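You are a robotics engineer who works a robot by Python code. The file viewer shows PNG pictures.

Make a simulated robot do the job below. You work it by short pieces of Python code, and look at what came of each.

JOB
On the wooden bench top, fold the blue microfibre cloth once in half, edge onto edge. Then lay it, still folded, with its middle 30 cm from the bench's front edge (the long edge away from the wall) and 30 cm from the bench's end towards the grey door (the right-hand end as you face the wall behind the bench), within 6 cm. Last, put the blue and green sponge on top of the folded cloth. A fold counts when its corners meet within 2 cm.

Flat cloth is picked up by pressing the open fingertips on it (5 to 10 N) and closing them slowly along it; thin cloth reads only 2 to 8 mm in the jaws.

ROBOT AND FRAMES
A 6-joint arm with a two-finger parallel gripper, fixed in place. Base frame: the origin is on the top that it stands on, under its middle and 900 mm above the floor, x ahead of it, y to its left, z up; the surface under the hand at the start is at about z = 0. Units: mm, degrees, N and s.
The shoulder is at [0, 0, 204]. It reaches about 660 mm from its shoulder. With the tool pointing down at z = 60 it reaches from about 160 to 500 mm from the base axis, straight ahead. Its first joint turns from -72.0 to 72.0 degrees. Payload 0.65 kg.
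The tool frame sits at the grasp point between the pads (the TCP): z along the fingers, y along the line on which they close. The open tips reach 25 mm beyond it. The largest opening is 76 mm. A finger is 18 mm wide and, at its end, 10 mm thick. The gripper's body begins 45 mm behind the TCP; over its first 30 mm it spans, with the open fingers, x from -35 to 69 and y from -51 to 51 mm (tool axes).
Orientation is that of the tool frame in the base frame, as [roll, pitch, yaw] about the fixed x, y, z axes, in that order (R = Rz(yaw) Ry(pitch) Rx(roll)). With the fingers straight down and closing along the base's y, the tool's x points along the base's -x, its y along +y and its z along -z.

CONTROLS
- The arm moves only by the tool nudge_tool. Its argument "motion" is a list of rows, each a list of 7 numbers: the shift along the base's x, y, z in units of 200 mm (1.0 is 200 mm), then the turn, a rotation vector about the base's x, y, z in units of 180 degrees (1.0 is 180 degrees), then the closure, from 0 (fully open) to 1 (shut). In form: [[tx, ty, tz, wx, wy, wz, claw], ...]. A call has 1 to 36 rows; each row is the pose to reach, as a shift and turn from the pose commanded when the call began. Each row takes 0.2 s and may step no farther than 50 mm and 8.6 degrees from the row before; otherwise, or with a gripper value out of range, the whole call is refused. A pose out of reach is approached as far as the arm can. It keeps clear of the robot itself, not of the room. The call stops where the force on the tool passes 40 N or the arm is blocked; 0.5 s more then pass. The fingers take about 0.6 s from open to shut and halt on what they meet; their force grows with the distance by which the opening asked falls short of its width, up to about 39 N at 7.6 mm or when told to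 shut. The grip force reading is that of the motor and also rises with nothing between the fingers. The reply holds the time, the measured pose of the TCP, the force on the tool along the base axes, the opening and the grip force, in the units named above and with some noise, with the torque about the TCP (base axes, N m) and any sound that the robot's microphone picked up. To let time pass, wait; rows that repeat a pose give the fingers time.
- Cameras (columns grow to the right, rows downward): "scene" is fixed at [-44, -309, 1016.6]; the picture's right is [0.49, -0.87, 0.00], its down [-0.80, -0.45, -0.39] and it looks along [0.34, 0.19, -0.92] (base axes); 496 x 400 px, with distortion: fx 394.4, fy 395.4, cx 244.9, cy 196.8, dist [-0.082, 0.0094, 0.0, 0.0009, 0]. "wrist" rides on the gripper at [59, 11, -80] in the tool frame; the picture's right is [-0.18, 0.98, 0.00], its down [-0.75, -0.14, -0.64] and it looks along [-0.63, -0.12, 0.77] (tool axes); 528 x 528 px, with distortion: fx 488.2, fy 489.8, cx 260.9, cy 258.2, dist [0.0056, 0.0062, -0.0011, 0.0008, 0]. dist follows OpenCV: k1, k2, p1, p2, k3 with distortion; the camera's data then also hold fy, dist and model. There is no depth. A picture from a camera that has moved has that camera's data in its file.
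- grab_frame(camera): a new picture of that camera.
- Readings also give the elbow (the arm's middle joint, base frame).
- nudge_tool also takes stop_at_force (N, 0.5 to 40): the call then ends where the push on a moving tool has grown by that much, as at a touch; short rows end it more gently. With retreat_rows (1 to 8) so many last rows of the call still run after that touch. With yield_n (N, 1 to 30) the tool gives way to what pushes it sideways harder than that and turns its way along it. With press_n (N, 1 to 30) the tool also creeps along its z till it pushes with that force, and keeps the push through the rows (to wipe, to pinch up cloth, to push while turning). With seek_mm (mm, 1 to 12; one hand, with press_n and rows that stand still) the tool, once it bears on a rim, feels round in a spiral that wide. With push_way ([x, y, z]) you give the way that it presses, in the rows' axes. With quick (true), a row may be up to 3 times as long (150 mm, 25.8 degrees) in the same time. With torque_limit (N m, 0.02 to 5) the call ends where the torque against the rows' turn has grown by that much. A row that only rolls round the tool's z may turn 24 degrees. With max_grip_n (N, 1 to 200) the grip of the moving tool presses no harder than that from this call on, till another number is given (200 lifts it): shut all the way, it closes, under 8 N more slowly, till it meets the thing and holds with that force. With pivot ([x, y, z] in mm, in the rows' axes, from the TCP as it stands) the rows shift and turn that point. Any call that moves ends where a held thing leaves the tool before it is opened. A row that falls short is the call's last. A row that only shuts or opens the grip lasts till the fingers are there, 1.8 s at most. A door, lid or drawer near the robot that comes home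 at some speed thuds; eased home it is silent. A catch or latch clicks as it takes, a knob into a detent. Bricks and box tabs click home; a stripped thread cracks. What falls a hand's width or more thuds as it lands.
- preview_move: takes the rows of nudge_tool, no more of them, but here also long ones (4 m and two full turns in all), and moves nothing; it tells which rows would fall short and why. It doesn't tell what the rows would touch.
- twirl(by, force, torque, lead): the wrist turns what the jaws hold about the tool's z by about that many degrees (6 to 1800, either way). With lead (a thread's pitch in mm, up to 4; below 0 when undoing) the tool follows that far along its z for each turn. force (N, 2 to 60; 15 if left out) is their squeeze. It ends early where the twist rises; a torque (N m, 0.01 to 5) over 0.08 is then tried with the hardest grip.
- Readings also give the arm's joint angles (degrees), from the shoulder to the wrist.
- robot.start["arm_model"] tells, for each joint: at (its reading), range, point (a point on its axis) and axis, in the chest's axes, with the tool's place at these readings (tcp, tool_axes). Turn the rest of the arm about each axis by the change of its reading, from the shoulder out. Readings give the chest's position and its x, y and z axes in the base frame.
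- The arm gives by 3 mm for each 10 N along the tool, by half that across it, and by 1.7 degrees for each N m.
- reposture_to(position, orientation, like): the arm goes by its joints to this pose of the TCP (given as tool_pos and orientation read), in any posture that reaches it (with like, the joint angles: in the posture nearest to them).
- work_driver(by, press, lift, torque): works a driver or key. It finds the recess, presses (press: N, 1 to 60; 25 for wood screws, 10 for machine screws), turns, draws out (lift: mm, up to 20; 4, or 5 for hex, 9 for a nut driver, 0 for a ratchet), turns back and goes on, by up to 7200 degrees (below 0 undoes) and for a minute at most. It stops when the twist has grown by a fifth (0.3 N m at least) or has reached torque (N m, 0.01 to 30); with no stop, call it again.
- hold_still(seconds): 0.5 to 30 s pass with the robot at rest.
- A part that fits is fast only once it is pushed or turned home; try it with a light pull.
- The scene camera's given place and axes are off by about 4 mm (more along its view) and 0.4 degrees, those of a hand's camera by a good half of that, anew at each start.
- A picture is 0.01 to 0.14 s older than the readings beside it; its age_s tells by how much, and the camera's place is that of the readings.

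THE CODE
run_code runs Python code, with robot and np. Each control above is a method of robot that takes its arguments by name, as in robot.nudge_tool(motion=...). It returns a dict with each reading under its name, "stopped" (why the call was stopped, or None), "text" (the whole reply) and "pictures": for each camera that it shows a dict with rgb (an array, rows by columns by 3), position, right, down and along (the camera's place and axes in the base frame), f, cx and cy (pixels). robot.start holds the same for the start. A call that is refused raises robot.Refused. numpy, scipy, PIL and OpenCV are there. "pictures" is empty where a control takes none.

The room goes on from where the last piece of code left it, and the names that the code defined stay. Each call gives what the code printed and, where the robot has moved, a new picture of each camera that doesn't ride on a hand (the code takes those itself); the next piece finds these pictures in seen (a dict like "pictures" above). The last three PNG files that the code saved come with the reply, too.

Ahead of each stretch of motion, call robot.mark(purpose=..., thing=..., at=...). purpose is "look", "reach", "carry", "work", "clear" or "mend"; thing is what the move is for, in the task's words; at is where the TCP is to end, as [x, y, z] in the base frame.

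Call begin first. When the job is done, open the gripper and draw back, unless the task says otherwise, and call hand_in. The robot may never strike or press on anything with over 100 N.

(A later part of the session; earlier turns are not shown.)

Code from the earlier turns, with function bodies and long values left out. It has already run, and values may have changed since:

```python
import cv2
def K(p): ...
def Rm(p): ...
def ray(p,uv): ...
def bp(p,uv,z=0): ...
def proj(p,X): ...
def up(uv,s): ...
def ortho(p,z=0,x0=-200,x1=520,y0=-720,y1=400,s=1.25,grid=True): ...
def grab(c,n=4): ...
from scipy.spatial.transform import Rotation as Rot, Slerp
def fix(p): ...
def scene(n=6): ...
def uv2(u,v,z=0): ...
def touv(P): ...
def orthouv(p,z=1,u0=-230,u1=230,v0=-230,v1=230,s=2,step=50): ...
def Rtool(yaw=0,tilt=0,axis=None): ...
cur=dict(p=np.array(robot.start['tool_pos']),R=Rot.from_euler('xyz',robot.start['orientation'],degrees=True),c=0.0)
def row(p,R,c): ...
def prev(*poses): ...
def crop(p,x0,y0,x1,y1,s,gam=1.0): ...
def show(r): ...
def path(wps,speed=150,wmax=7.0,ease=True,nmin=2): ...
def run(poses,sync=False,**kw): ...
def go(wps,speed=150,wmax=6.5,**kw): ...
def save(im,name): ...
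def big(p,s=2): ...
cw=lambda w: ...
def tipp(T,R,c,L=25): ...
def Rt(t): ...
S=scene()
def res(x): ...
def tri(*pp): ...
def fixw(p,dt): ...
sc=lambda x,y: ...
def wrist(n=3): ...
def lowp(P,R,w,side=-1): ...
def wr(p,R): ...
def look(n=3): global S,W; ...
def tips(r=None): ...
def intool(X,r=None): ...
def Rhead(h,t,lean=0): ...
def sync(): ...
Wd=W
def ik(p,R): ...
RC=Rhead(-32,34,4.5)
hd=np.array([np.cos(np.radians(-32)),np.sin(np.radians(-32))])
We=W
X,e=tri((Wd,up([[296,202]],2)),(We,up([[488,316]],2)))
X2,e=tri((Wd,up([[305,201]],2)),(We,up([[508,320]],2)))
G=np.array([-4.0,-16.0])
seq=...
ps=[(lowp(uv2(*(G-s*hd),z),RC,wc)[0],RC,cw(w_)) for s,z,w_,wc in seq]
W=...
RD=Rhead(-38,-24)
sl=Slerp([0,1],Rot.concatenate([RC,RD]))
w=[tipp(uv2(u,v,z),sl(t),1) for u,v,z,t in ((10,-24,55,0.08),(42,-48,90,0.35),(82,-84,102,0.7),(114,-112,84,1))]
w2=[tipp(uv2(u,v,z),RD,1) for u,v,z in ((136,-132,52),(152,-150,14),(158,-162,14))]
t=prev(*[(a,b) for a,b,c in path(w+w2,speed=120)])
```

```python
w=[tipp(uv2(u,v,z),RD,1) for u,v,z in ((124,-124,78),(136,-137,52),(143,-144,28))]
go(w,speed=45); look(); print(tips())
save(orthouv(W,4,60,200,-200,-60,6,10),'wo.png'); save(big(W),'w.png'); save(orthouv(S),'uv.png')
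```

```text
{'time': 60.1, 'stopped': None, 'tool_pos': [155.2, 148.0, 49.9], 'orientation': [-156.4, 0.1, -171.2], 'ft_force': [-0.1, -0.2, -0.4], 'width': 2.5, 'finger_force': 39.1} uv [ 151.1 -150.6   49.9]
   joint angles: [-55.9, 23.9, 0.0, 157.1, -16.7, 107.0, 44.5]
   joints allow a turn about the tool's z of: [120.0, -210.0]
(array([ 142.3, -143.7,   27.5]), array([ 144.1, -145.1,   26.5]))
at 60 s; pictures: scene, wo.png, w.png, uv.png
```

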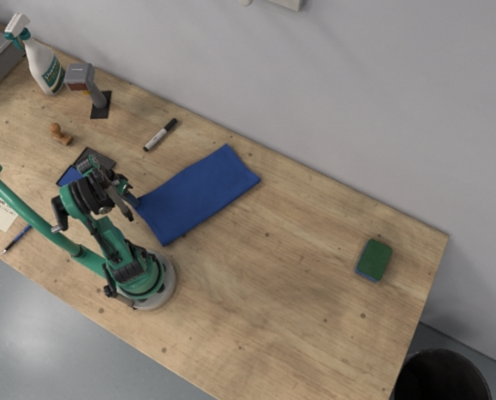

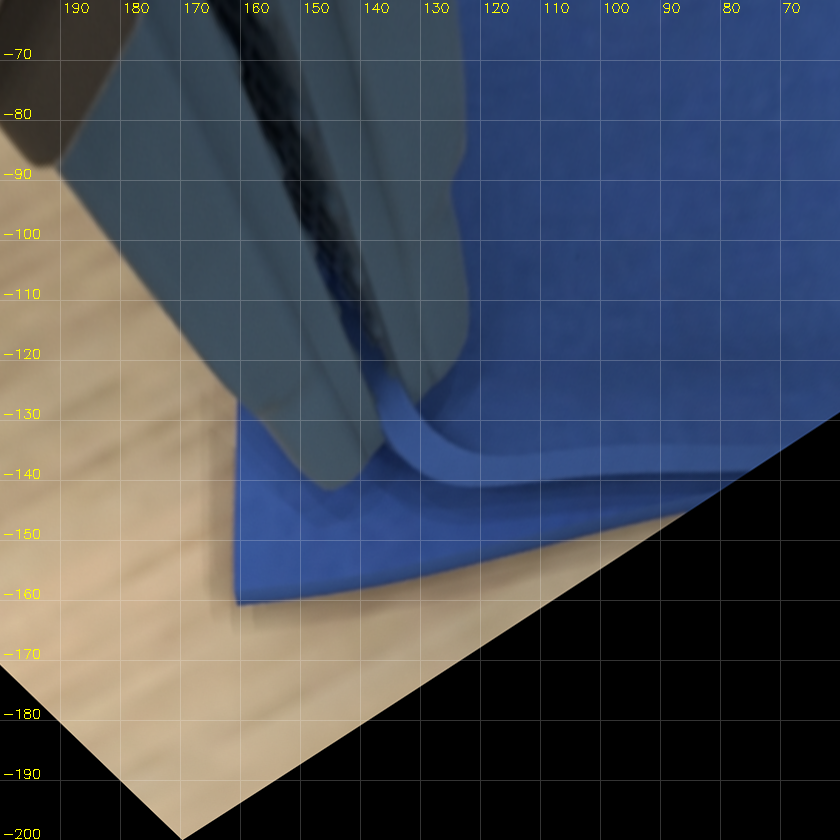

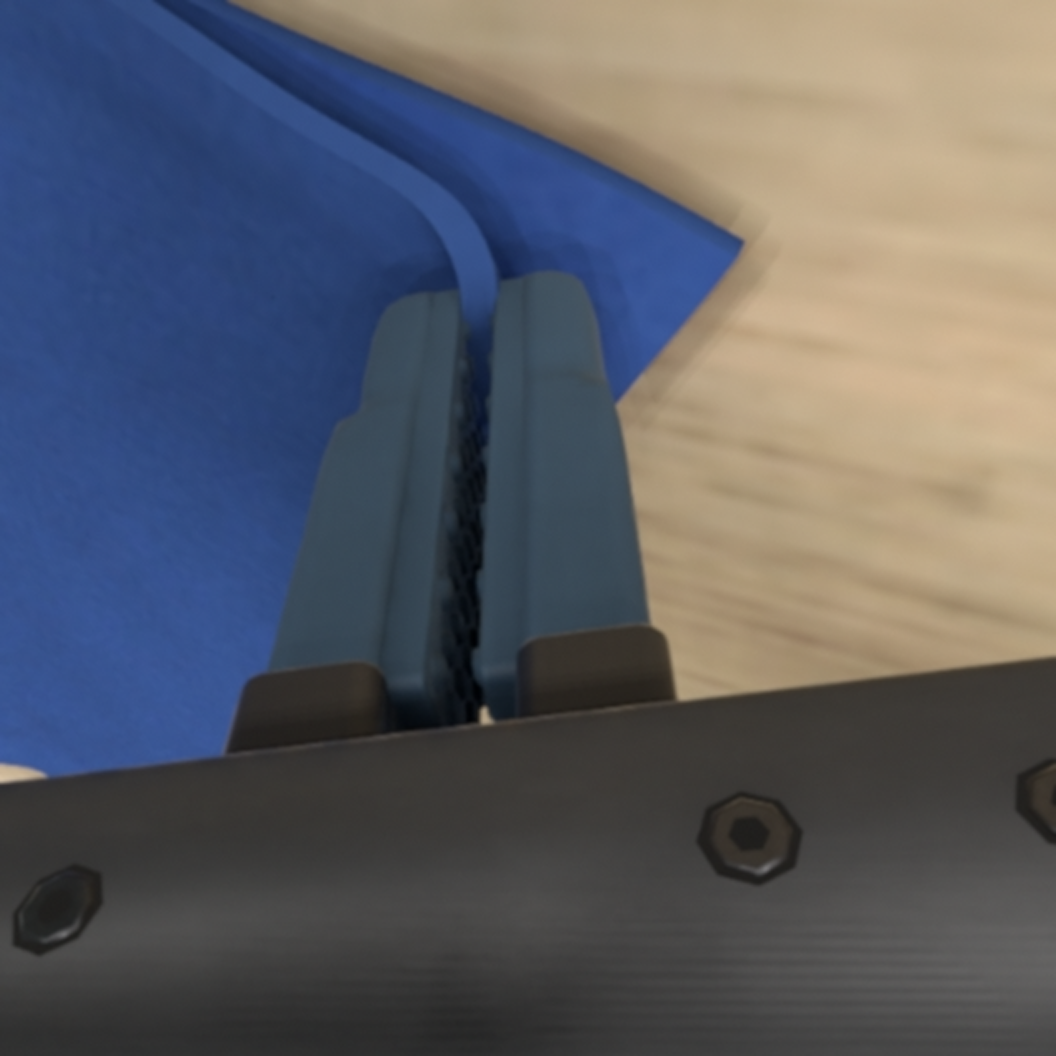

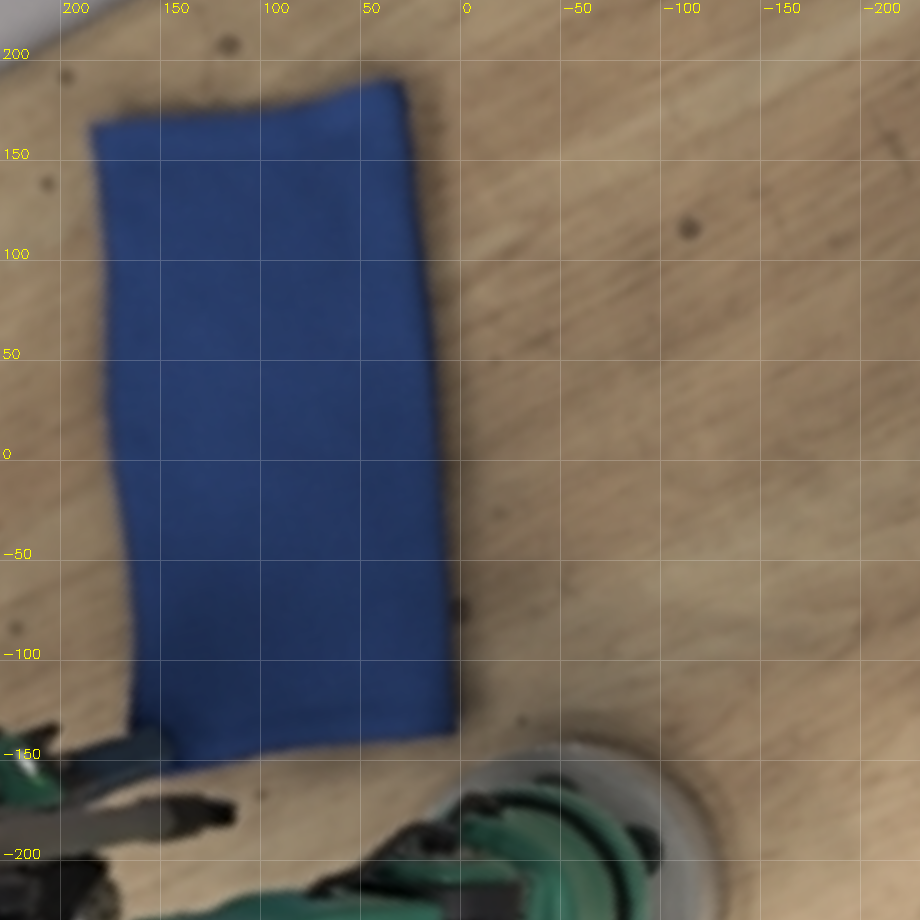

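```python
p1=tipp(uv2(147,-149,16),RD,1)[0]
run([tipp(uv2(145,-146.5,22),RD,1),(p1,RD,1),(p1,RD,cw(12)),(p1,RD,cw(22)),(p1,RD,cw(22))])
robot.mark(purpose='clear',thing='blue microfibre cloth',at=uv2(150,-140,110).tolist())
d=RD.apply([0,0,1.])
go([(p1-d*28,RD,cw(22)),(uv2(168,-164,105),Rhead(-38,-18),cw(22))],speed=110); look()
save(orthouv(W,4,60,200,-200,-60,6,10),'wo.png'); save(big(W),'w.png'); save(orthouv(S),'uv.png')
```

```text
{'time': 61.9, 'stopped': None, 'tool_pos': [153.7, 153.5, 37.5], 'orientation': [-156.4, 0.1, -171.2], 'ft_force': [0.0, 1.1, 0.3], 'width': 22.4, 'finger_force': 0.0} uv [ 155.1 -154.5   37.5]
   mean force: [0.25, -0.22, -0.1]
   joint angles: [-57.0, 28.9, 0.0, 161.0, -16.4, 107.3, 45.6]
   joints allow a turn about the tool's z of: [120.0, -210.0]
{'time': 63.2, 'stopped': None, 'tool_pos': [152.1, 169.1, 105.6], 'orientation': [-162.1, 0.3, -171.1], 'ft_force': [-0.7, 0.5, -0.2], 'width': 22.4, 'finger_force': 0.1} uv [ 168.  -163.5  105.6]
   joint angles: [-56.9, 5.6, 0.0, 134.5, -12.4, 103.0, 46.7]
   joints allow a turn about the tool's z of: [120.0, -210.0]
at 63 s; pictures: scene, wo.png, w.png, uv.png
```

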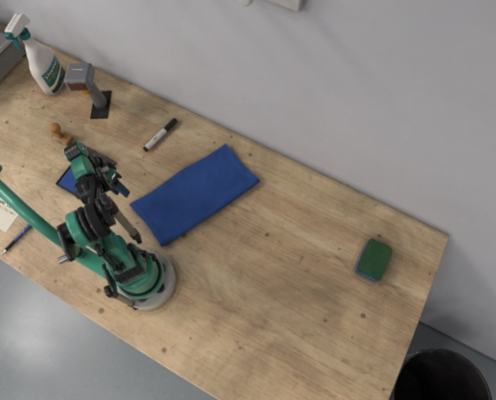

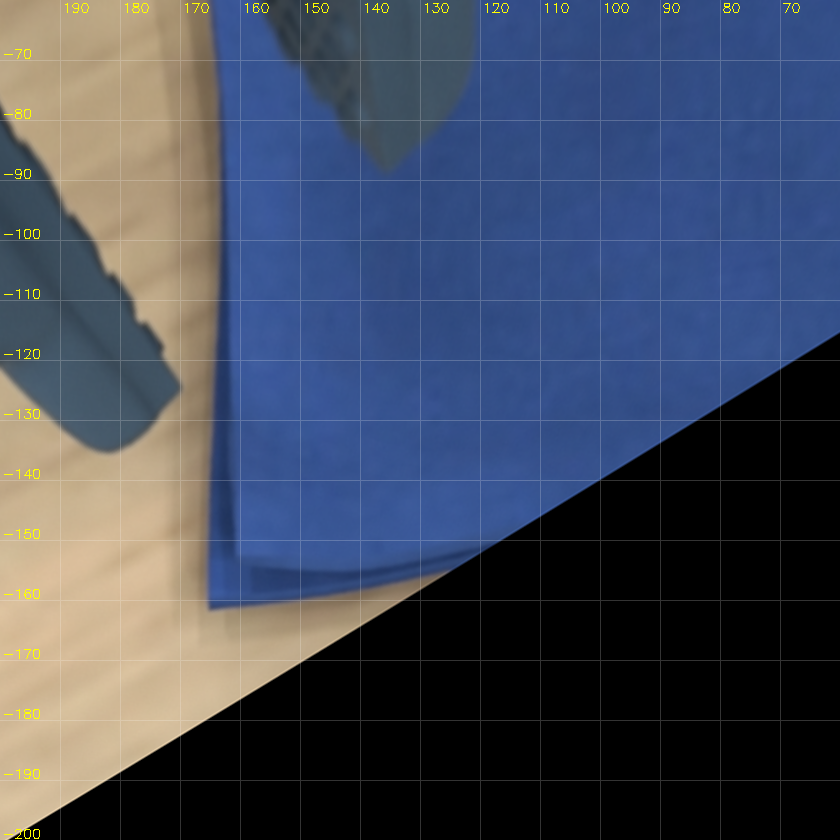

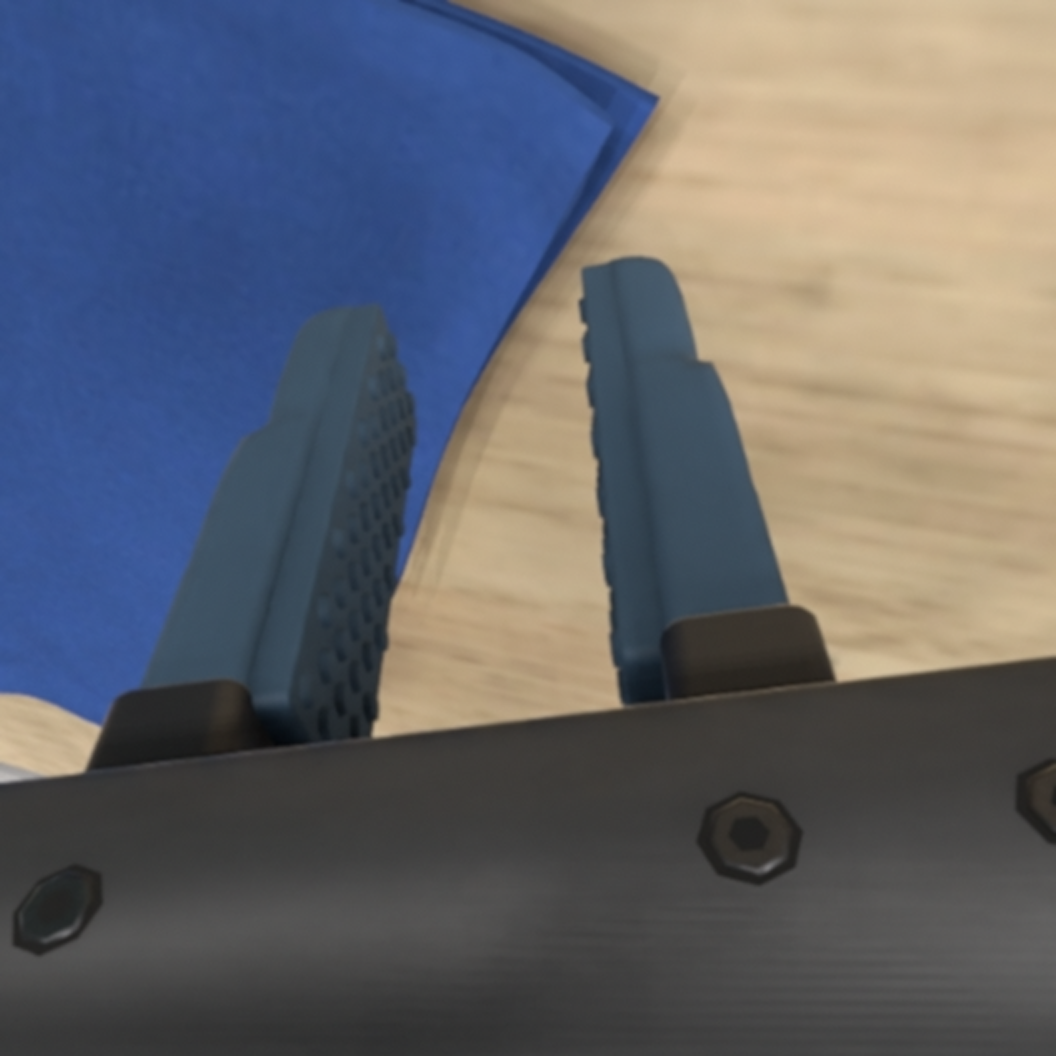

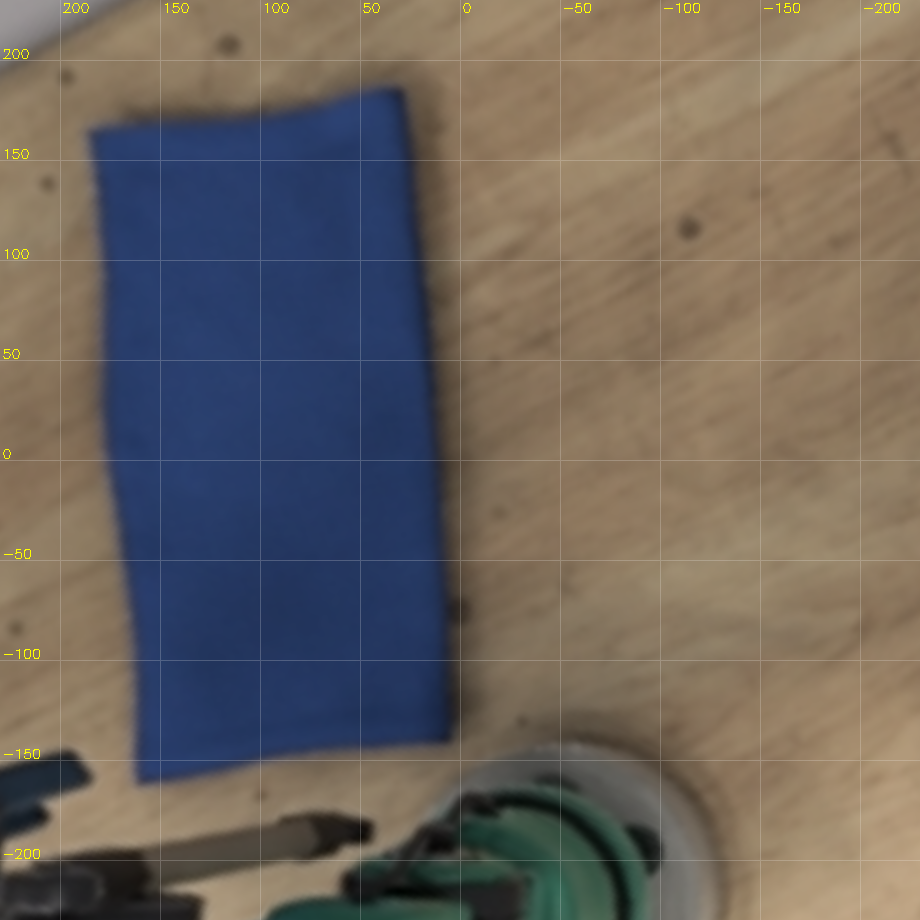

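```python
def cloth_outline(S,z=7,box=(-100,500,-640,250)):
    x0,x1,y0,y1=box; s=1.0
    im=ortho(S,z,x0,x1,y0,y1,s,grid=False).astype(float)
    b=(im[...,2]-im[...,0])
    m=(b>12).astype(np.uint8)
    n,lab,st,ce=cv2.connectedComponentsWithStats(m)
    k=1+np.argmax(st[1:,4]); mk=(lab==k).astype(np.uint8)
    rr,cc=np.nonzero(mk); P=np.c_[x1-rr/s,y1-cc/s]
    rect=cv2.minAreaRect(P.astype(np.float32))
    return P.mean(0),len(P),rect
S=scene(10)
print(cloth_outline(S))
# bench edges from the scene picture
im=ortho(S,0,-220,520,-720,-100,1,grid=False).astype(float); wood=cv2.GaussianBlur(im[...,0]-im[...,2],(0,0),1.5)
for x in (450,350,250,150,80):
    r=wood[520-x]; ys=-100-np.arange(len(r)); sel=(ys<-630)&(ys>-690); g=np.gradient(r); print('end at x',x,ys[sel][np.argmin(g[sel])])
for y in (-120,-180,-240,-280):
    r=wood[:,-100-y]; xs=520-np.arange(len(r)); sel=(xs<-130)&(xs>-165); g=np.gradient(r); print('front at y',y,xs[sel][np.argmin(g[sel])])
for P in [(158,-410),(150,-405),(145,-410),(135,-410)]:
    print(P,round(np.degrees(np.arctan2(P[1],P[0])),1),prev((np.array([240,-40,60.]),Rtool(-114.5)),(np.array([*P,32.]),Rtool(-82))))
```

```text
(array([268.6,  16.9]), 51432, ((269.1262512207031, 17.350967407226562), (165.53195190429688, 333.1554870605469), 66.43116760253906))
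end at x 450 -654
end at x 350 -655
end at x 250 -655
end at x 150 -657
end at x 80 -657
front at y -120 -153
front at y -180 -153
front at y -240 -153
front at y -280 -152
(158, -410) -68.9 every row is in reach
(150, -405) -69.7 every row is in reach
(145, -410) -70.5 would fall short: row 2 (row 2: joint 1 at its end (1 is at the shoulder); short by 12.0 mm and 1.0 degrees; no clear posture reaches the last pose from here; it does with the tool turned by [-2.0, 15.0, 0.0] degrees about the base axes)
(135, -410) -71.8 would fall short: row 2 (row 2: joint 1 at its end (1 is at the shoulder); short by 28.0 mm and 2.0 degrees; no clear posture reaches the last pose from here; it does with the tool turned by [-2.0, 15.0, 0.0] degrees about the base axes)
at 63 s; pictures: scene
```

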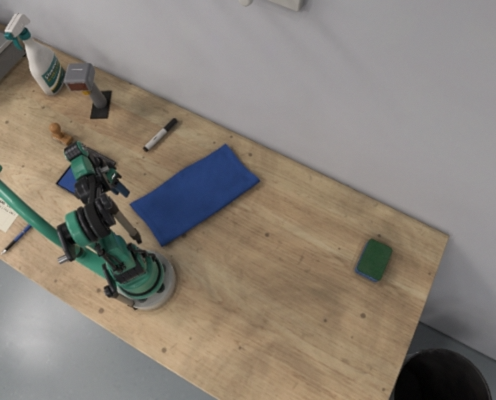

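```python
Cc=np.array([268.6,17.0]); a0=-114.0
nv=lambda a:np.array([np.cos(np.radians(a)),np.sin(np.radians(a))])
P0=Cc+51*nv(a0); Rs0=Rtool(a0)
sl=Slerp([0,1],Rot.concatenate([cur['R'],Rs0]))
w=[(np.array([222,70,108.]),sl(0.45),cw(55)),(np.array([*(P0+[-2,8]),72.]),sl(0.9),0),(np.array([*P0,42.]),Rs0,0)]
ps=path(w,speed=150,wmax=8); t=prev(*[(a,b) for a,b,c in ps]); print(len(ps),t)
if t.startswith('every'):
    robot.mark(purpose='reach',thing='folded blue microfibre cloth',at=[*P0,32])
    run(ps)
    r=run([(np.array([*P0,z]),Rs0,0) for z in np.arange(39.5,24,-2.5)],stop_at_force=2.5)
    look(); Wp0=W; Sp0=S
```

```text
20 every row is in reach
{'time': 67.4, 'stopped': None, 'tool_pos': [246.7, -28.8, 41.2], 'orientation': [-180.0, 0.3, 65.8], 'ft_force': [0.2, -0.1, -0.5], 'width': 76.1, 'finger_force': 0.1} uv [40.5 15.  41.2]
   joint angles: [6.4, 20.6, 0.0, 156.6, -0.3, 90.1, 107.9]
   joints allow a turn about the tool's z of: [60.0, -280.0]
{'time': 69.0, 'stopped': "stopped in row 6: the force on the tool changed by as much as was asked; the commanded pose now lies on the row's line, as far along as the tool got", 'tool_pos': [247.9, -29.5, 33.0], 'orientation': [-180.0, 0.3, 65.9], 'ft_force': [-0.1, -0.1, 2.1], 'width': 76.1, 'finger_force': 0.1} uv [40.5 16.4 33. ]
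   joint angles: [6.5, 23.9, 0.0, 159.9, -0.3, 90.1, 107.8]
   joints allow a turn about the tool's z of: [60.0, -280.0]
   stopped in row 6: the force on the tool changed by as much as was asked; the commanded pose now lies on the row's line, as far along as the tool got
at 69 s; pictures: scene, w.png, uv.png, s.png
```

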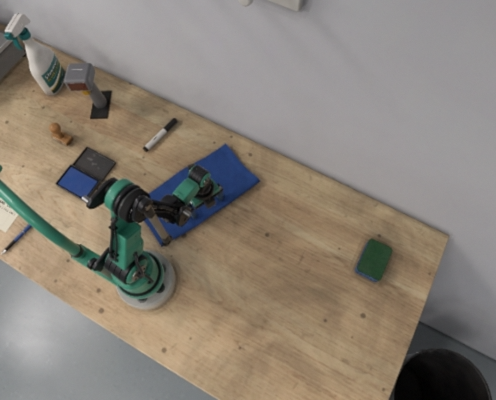

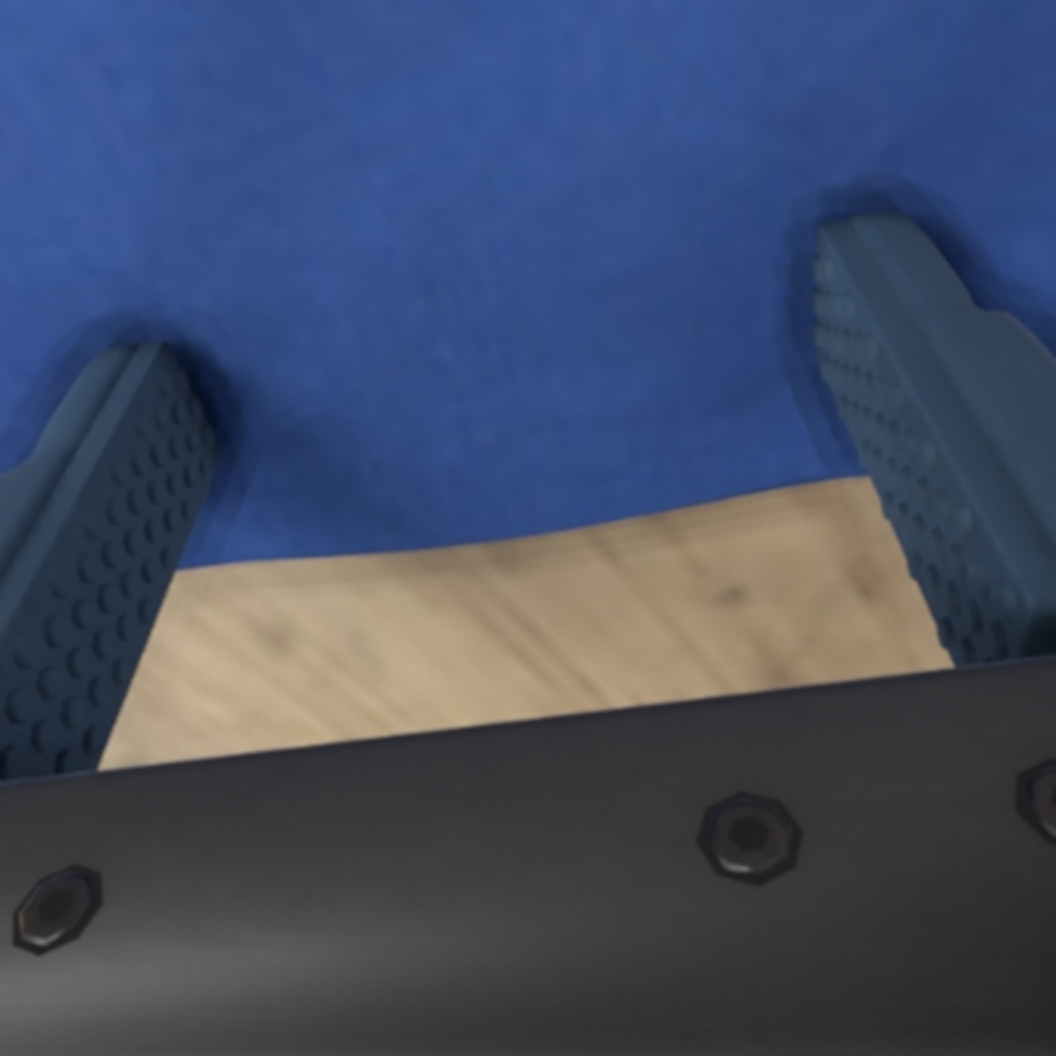

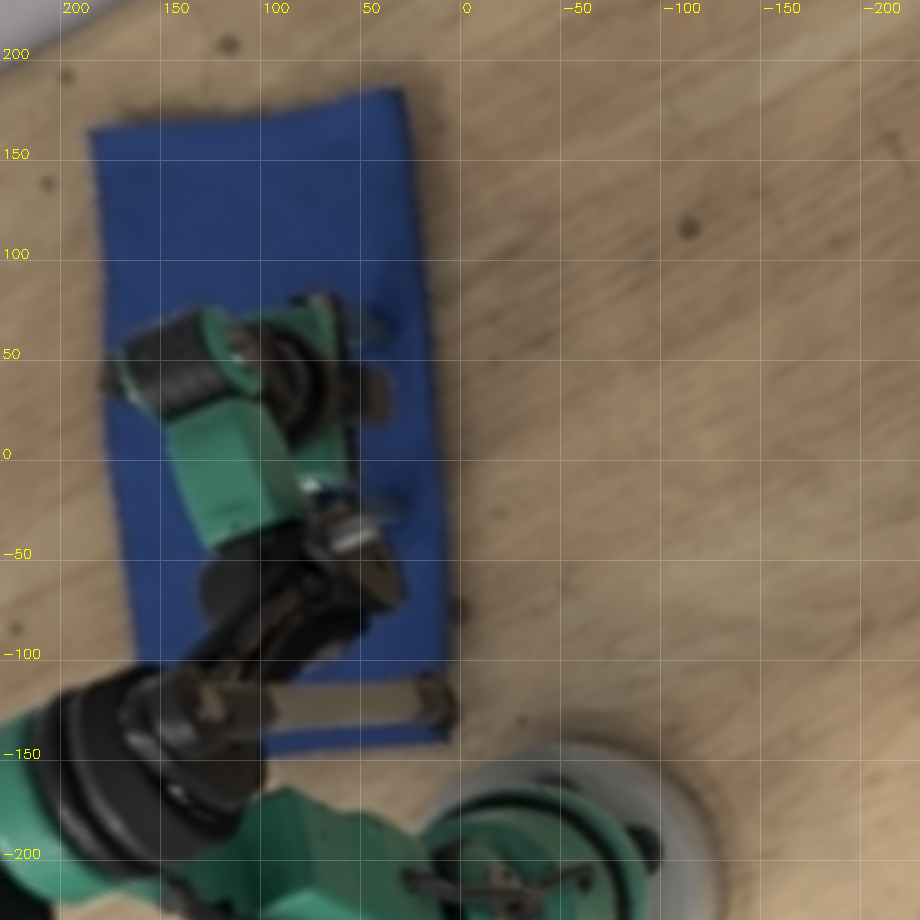

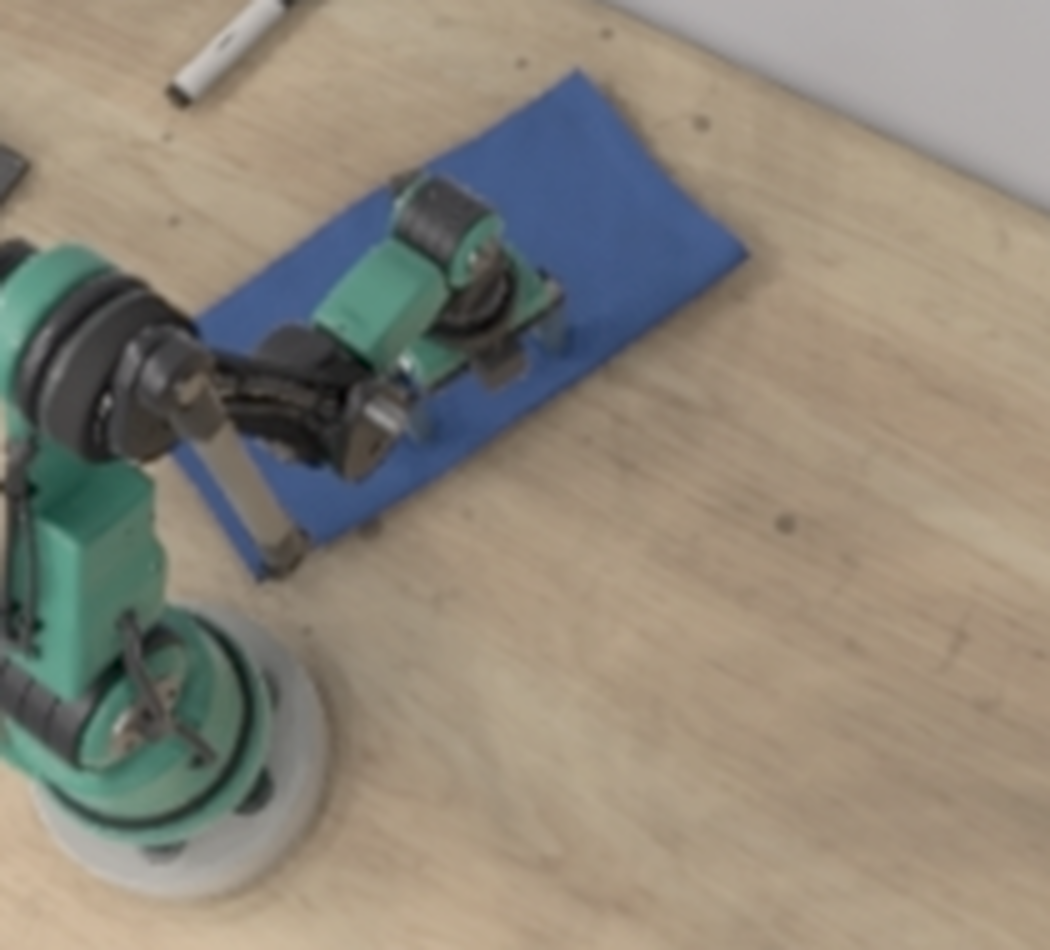

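```python
Cf=np.array([151,-355.]); a1=-82.0; P1=Cf+51*nv(a1)
dirn=(P1-P0)/np.linalg.norm(P1-P0)
robot.mark(purpose='carry',thing='folded blue microfibre cloth',at=[*P1,32])
cur['p']=np.array([*P0,32.5])
ps=[(np.array([*(P0+dirn*s),32.5]),Rs0,0) for s in (0,0,2,6,11,16,20)]
r=run(ps,press_n=4); look()
save(np.hstack([Wp0['rgb'],W['rgb']]),'w.png'); print(cloth_outline(Sp0),cloth_outline(S))
```

```text
{'time': 70.8, 'stopped': None, 'tool_pos': [243.9, -49.3, 32.1], 'orientation': [-180.0, 0.2, 65.8], 'ft_force': [-0.1, 2.0, 3.7], 'width': 76.1, 'finger_force': 0.1} uv [21.2 22.5 32.1]
   joint angles: [11.1, 24.2, 0.0, 160.4, -0.2, 90.0, 103.2]
   joints allow a turn about the tool's z of: [70.0, -270.0]
(array([317.5, -24.9]), 24446, ((284.6379699707031, 7.4604644775390625), (161.8372802734375, 293.4978332519531), 67.30620574951172)) (array([308.2, -41.5]), 24774, ((272.741455078125, -9.121612548828125), (161.92044067382812, 307.685546875), 68.45902252197266))
at 71 s; pictures: scene, uv.png, s.png, w.png
```

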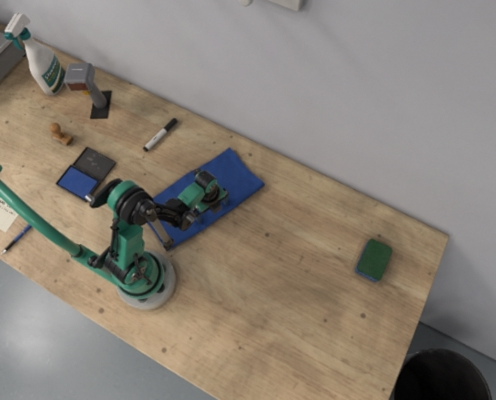

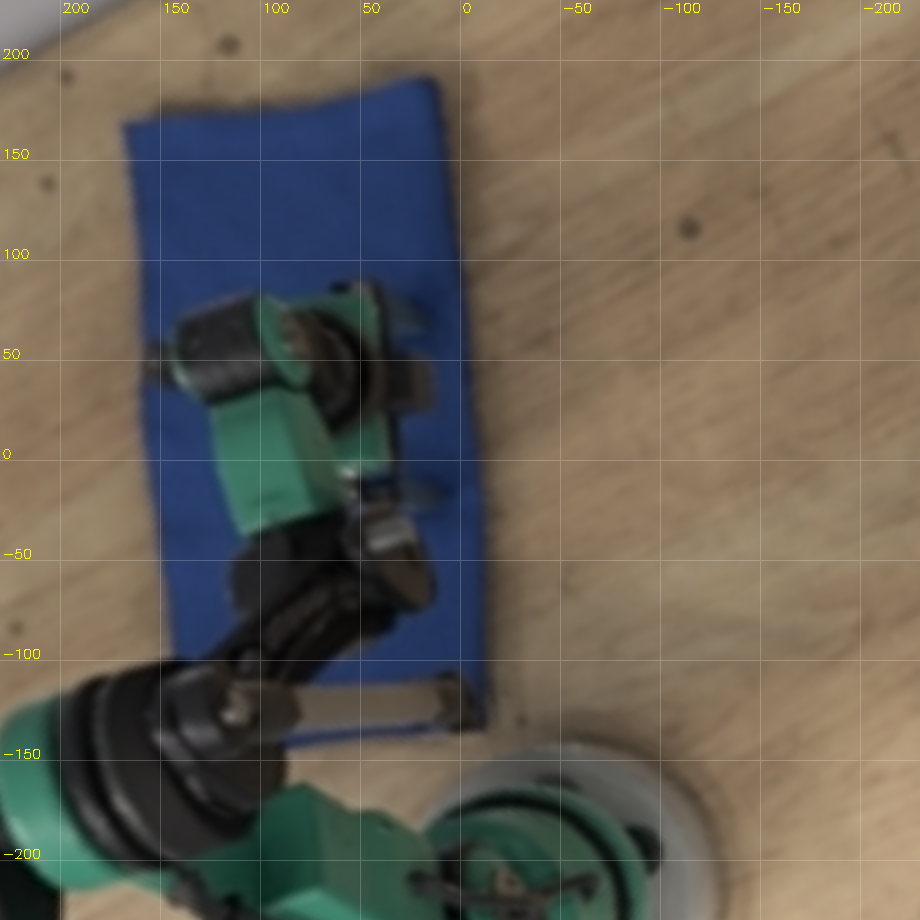

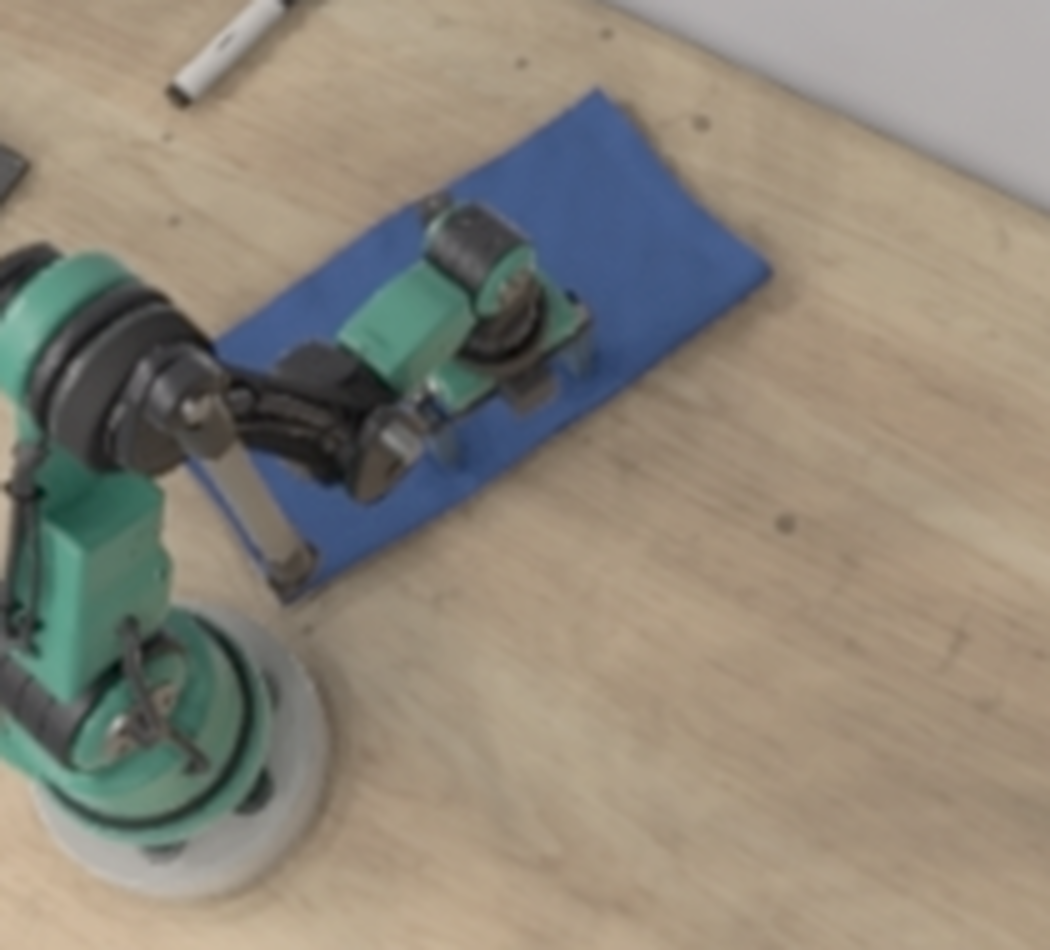

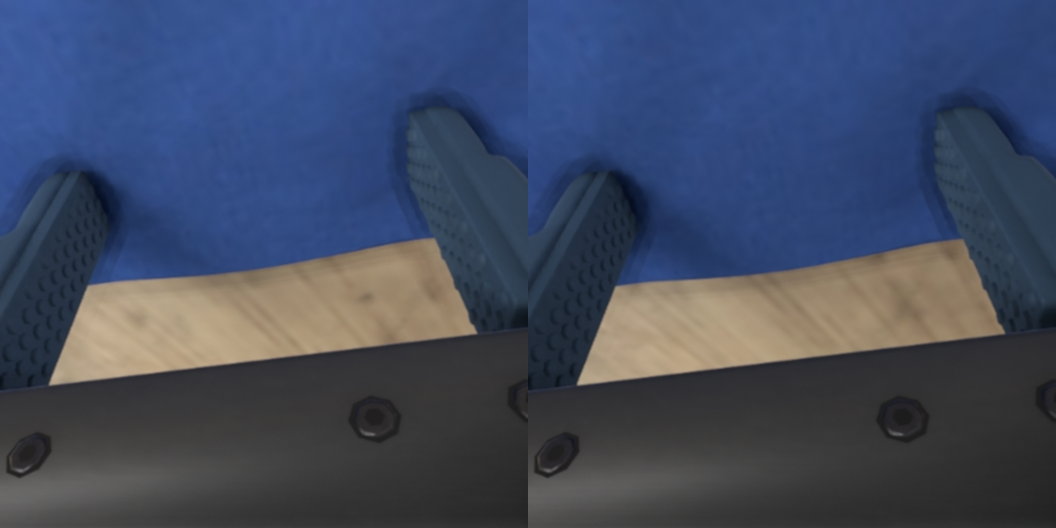

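```python
Ltot=np.linalg.norm(P1-P0)
def slide(s):
    f=(s-20)/(Ltot-20); return (np.array([*(P0+dirn*s),32.5]),Rtool(a0+(a1-a0)*f),0)
ps=path([slide(s) for s in (110,200)],speed=65); print(len(ps))
r=run(ps,press_n=4)
W=wrist(3); S=scene(); save(np.hstack([Wp0['rgb'],W['rgb']]),'w.png'); save(ortho(S,7,-120,480,-640,150,1.5),'o.png')
```

```text
18
{'time': 74.9, 'stopped': None, 'tool_pos': [202.3, -222.9, 31.5], 'orientation': [180.0, 0.1, 81.4], 'ft_force': [0.5, 0.8, 3.7], 'width': 76.1, 'finger_force': 0.0} uv [-150.9   69.9   31.5]
   joint angles: [47.9, 31.9, 0.0, 151.5, 0.1, 90.0, 50.7]
   joints allow a turn about the tool's z of: [120.0, -220.0]
at 75 s; pictures: scene, w.png, o.png
```

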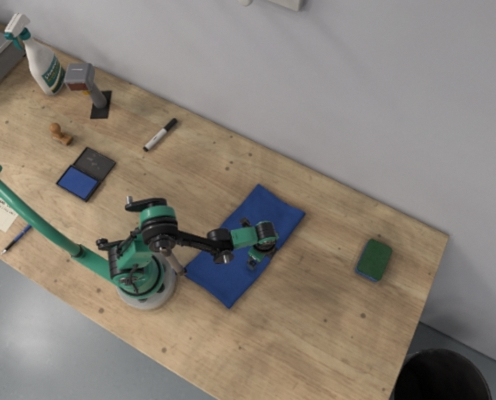

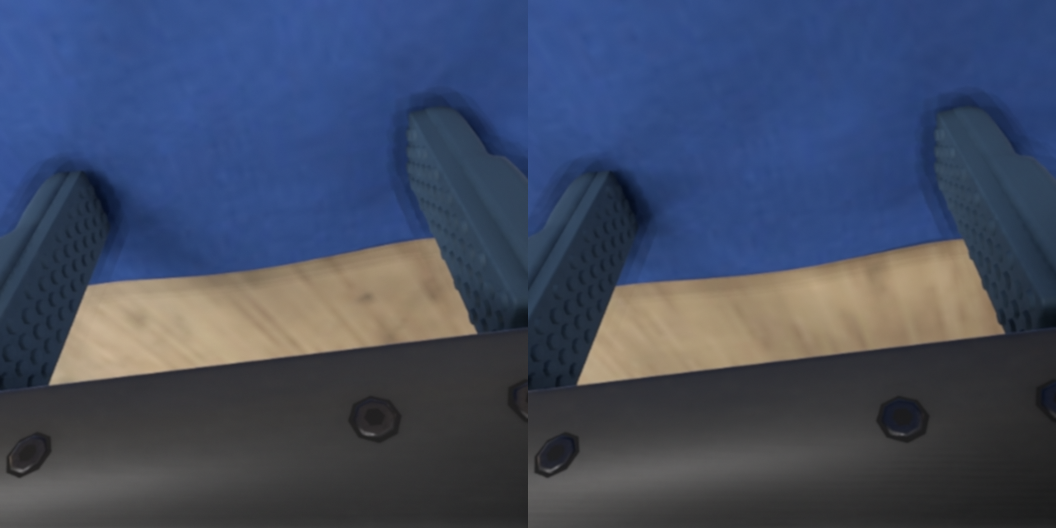

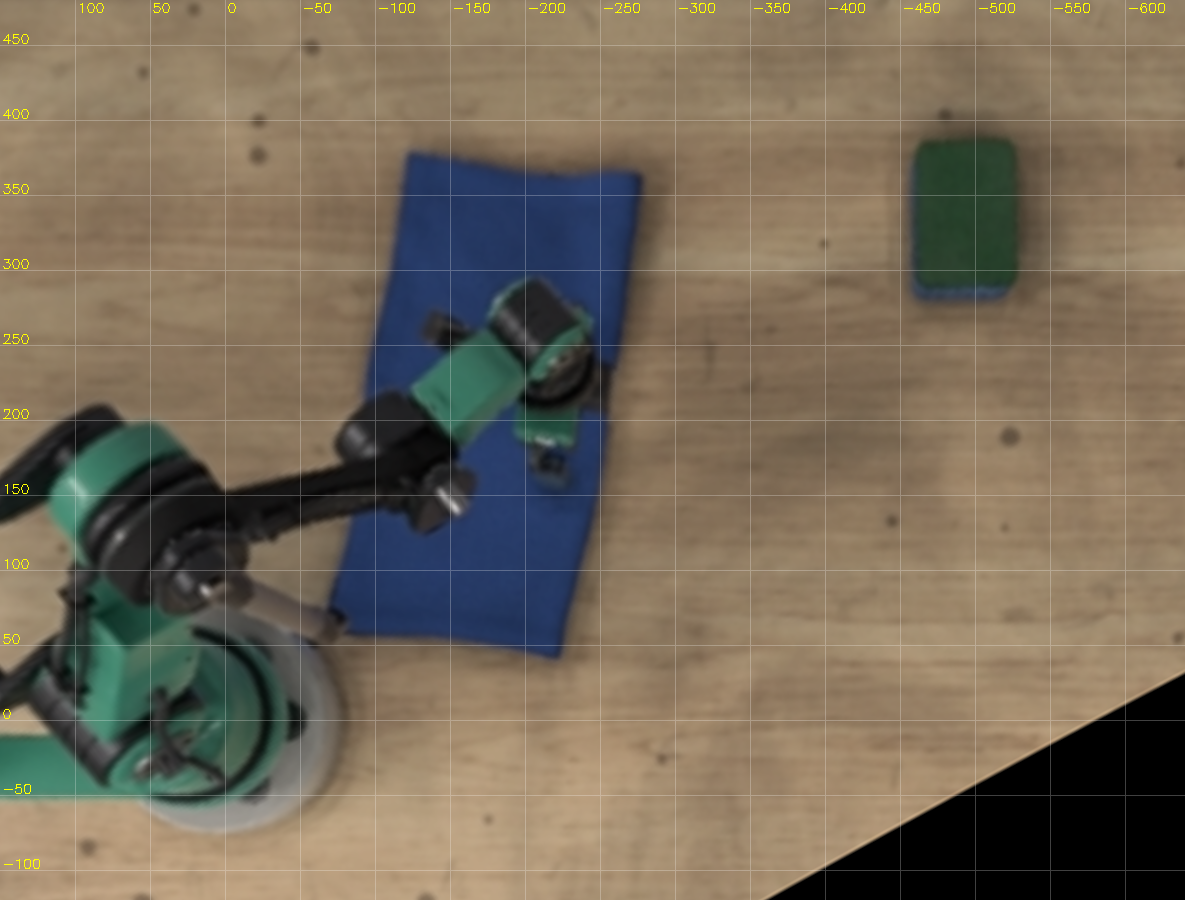

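```python
ps=path([slide(s) for s in (290,Ltot)],speed=65); print(len(ps))
r=run(ps,press_n=4)
W=wrist(3); S=scene(); save(np.hstack([Wp0['rgb'],W['rgb']]),'w.png'); save(ortho(S,7,-120,480,-700,50,1.5),'o.png')
```

```text
18
{'time': 78.9, 'stopped': None, 'tool_pos': [158.1, -404.5, 33.4], 'orientation': [179.9, 0.0, 97.8], 'ft_force': [-0.4, 2.2, 2.8], 'width': 76.1, 'finger_force': 0.1} uv [-331.2  119.    33.4]
   joint angles: [68.6, 57.8, 0.0, 124.2, 0.1, 90.0, 13.7]
   joints allow a turn about the tool's z of: [150.0, -180.0]
at 79 s; pictures: scene, w.png, o.png
```

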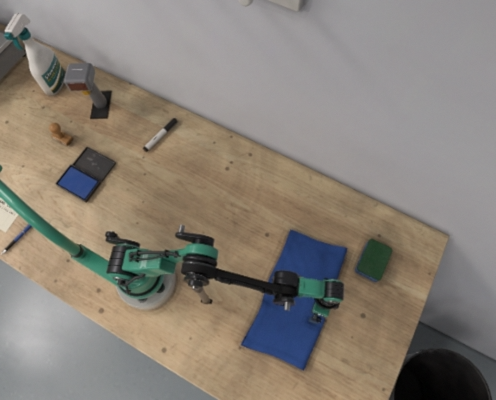

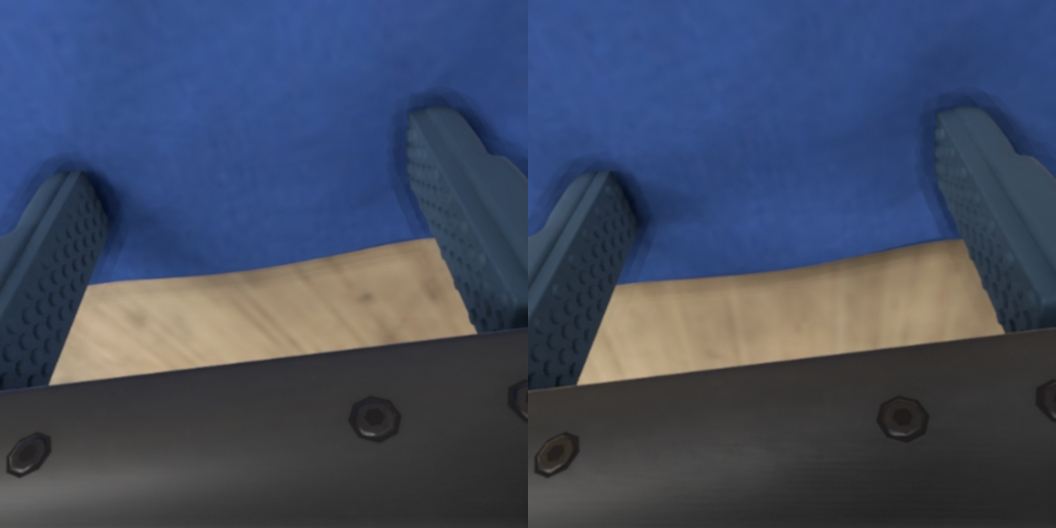

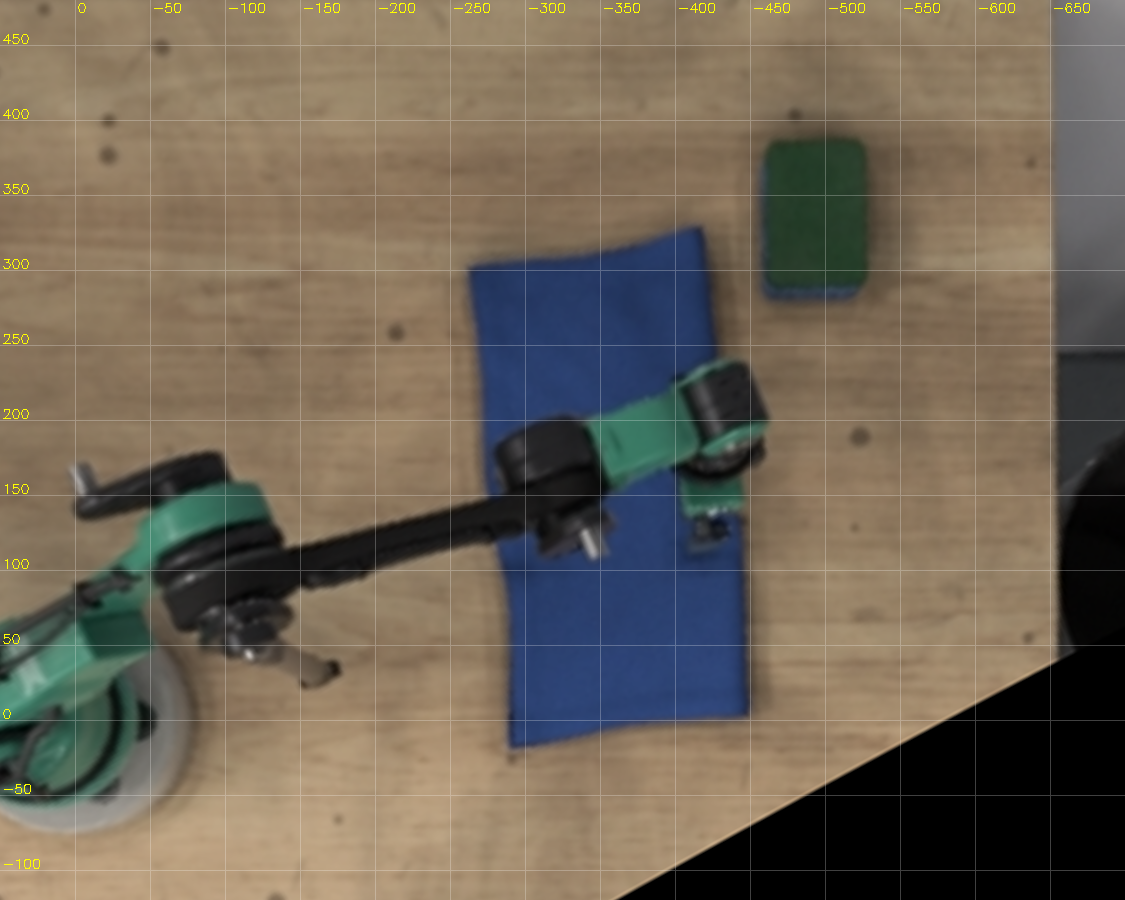

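```python
def Rsp(psi,th,roll):
    """tool points along azimuth psi, leaning th from vertical, camera on the upper side; roll about the tool's z"""
    return Rot.from_euler('z',psi,degrees=True)*Rot.from_euler('y',-th,degrees=True)*Rtool(180)*Rot.from_euler('z',roll,degrees=True)
box=np.array([[282,380],[-523,-458],[0,28.]])
gx,gz=np.meshgrid(np.linspace(-9,9,7),np.linspace(0,45,31)); gx=gx.ravel(); gz=gz.ravel()
def evalg(T,R,box=box):
    x,y,z=R.as_matrix().T; out={}
    for s in (1,-1):
        P=T+s*38*y+np.outer(gx,x)-np.outer(gz,z)
        ins=(P[:,0]>box[0,0])&(P[:,0]<box[0,1])&(P[:,2]<box[2,1])
        near=P[:,1].mean()>box[1].mean()
        cl=(P[ins,1]-box[1,1]) if near else (box[1,0]-P[ins,1])
        low=min(P[:,2].min(),(P+s*10*y)[:,2].min())
        out['near' if near else 'far']=(ins.mean()*18*45,cl.min() if ins.any() else 99,low)
    return out,ik(T-25*z,R)
res=[]
for psi in range(-32,-11,2):
  for th in range(38,62,3):
    for roll in range(-24,25,3):
      R=Rsp(psi,th,roll); y=R.apply([0,1.,0]); mis=np.degrees(np.arccos(abs(y[1])))
      if mis>20: continue
      for Tx in (300,305,310,315,320):
        for Tz in (12,14,16,18):
          for Ty in (-491,-489,-487):
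            T=np.array([Tx,Ty,Tz],float); J=ik(T-25*R.apply([0,0,1.]),R)
            if J[0]>68.6 or J[1]>83.3 or J[4]>396: continue
            o,_=evalg(T,R)
            if min(o['near'][2],o['far'][2])<2.5: continue
            res.append((min(o['near'][0],o['far'][0]),min(o['near'][1],o['far'][1]),mis,psi,th,roll,Tx,Ty,Tz,*J[:3],J[4]))
res=np.array(res); print(len(res))
for a in (150,220,280,340):
    q=res[res[:,0]>=a]
    if len(q): print(a); print(q[np.argsort(-q[:,1])[:4]])
```

```text
3247
150
[[ 156.8    2.4   12.6  -18.    41.    -9.   300.  -491.    16.    68.1
    82.5  110.5  388.1]
 [ 179.2    2.4   12.6  -18.    41.    -9.   300.  -491.    14.    68.1
    82.9  110.7  388.3]
 [ 156.8    2.3   14.   -18.    41.    -6.   300.  -491.    16.    68.1
    82.5  110.5  388.1]
 [ 179.2    2.1   14.   -18.    41.    -6.   300.  -491.    14.    68.1
    82.9  110.7  388.3]]
220
[[ 231.4    1.1   13.1  -18.    44.    -9.   305.  -491.    14.    68.2
    82.8  112.9  386.3]
 [ 235.2    0.8   16.   -18.    44.    -3.   305.  -491.    14.    68.2
    82.8  112.9  386.3]
 [ 261.3    0.7   16.   -18.    44.    -3.   305.  -491.    12.    68.2
    83.2  113.   386.6]
 [ 235.2    0.6   14.3  -18.    44.    -6.   305.  -491.    14.    68.2
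    82.8  112.9  386.3]]
280
[[ 294.9   -0.9   16.1  -18.    47.    -3.   310.  -491.    14.    68.3
    83.1  114.8  384.8]
 [ 298.6   -0.9   18.   -18.    47.     0.   310.  -491.    14.    68.3
    83.1  114.8  384.8]
 [ 309.8   -1.3   18.1  -20.    47.    -3.   310.  -491.    12.    67.9
    81.8  116.8  381.4]
 [ 309.8   -1.4   18.   -20.    44.    -3.   310.  -491.    12.    67.3
    82.4  113.9  385. ]]
340
[[ 354.6   -3.    18.1  -20.    47.    -3.   315.  -491.    12.    67.4
    82.7  115.9  383.3]
 [ 365.8   -3.2   18.2  -20.    50.    -3.   315.  -491.    12.    68.
    82.4  118.6  380.2]
 [ 369.5   -3.4   18.3  -20.    53.    -3.   315.  -491.    12.    68.5
    82.5  121.   377.6]
 [ 373.3   -3.4   20.   -20.    47.     0.   315.  -491.    12.    67.4
    82.7  115.9  383.3]]
at 79 s; pictures: none, as the robot has not moved
```

```python
Rg=Rsp(-18,43,-9); Tg=np.array([303,-491,14.])
def wpose(Wr,R,c): return (np.array(Wr,float)+166*R.apply([0,0,1.]),R,c)
cur['p']=np.array([*P1,32.5])
Ra=cur['R']; Wa_=cur['p']+[0,0,166]; Wb_=Tg+[0,0,42]-191*Rg.apply([0,0,1.])
sl=Slerp([0,1],Rot.concatenate([Ra,Rg]))
w=[wpose(Wa_+[1,0,22],Ra,0)]
for f in (0.2,0.4,0.6,0.8,1.0):
    q=Wa_+(Wb_-Wa_)*f; q[2]=np.interp(f,[0,0.2,0.6,1],[199,236,224,Wb_[2]]); w.append(wpose(q,sl(f),0))
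ps=path(w,speed=130,wmax=8)
print(len(ps),[np.round(a+25*b.apply([0,0,1.])).tolist() for a,b,c in w],[ik(a,b).round(1).tolist() for a,b,c in w])
t=prev(*[(a,b) for a,b,c in ps+[tipp(Tg,Rg,0)]]); print(t)
if t.startswith('every'):
    robot.mark(purpose='reach',thing='blue and green sponge',at=tipp(Tg,Rg,0)[0].tolist())
    run(ps); W=wrist(4); S=scene(); save(big(W),'w.png'); save(ortho(S,7,-120,480,-700,50,1.5),'o.png')
```

```text
19 [[159.0, -406.0, 29.0], [192.0, -401.0, 48.0], [228.0, -407.0, 50.0], [261.0, -426.0, 56.0], [287.0, -455.0, 56.0], [303.0, -491.0, 56.0]] [[68.5, 53.9, 120.4, 90.0, 334.5], [68.5, 54.3, 115.0, 90.7, 345.2], [68.4, 58.2, 113.4, 87.8, 354.6], [68.4, 62.4, 111.3, 81.9, 364.2], [68.3, 68.2, 110.0, 73.7, 373.6], [68.2, 74.8, 107.7, 64.1, 383.6]]
every row is in reach
{'time': 83.1, 'stopped': None, 'tool_pos': [287.5, -486.4, 72.3], 'orientation': [171.8, -42.3, -6.1], 'ft_force': [-0.2, -0.1, -1.0], 'width': 76.1, 'finger_force': 0.0} uv [-340.4  271.9   72.3]
   joint angles: [68.2, 75.6, 0.0, 107.4, 35.5, 64.0, 112.7]
   joints allow a turn about the tool's z of: [60.0, -280.0]
at 83 s; pictures: scene, w.png, o.png
```

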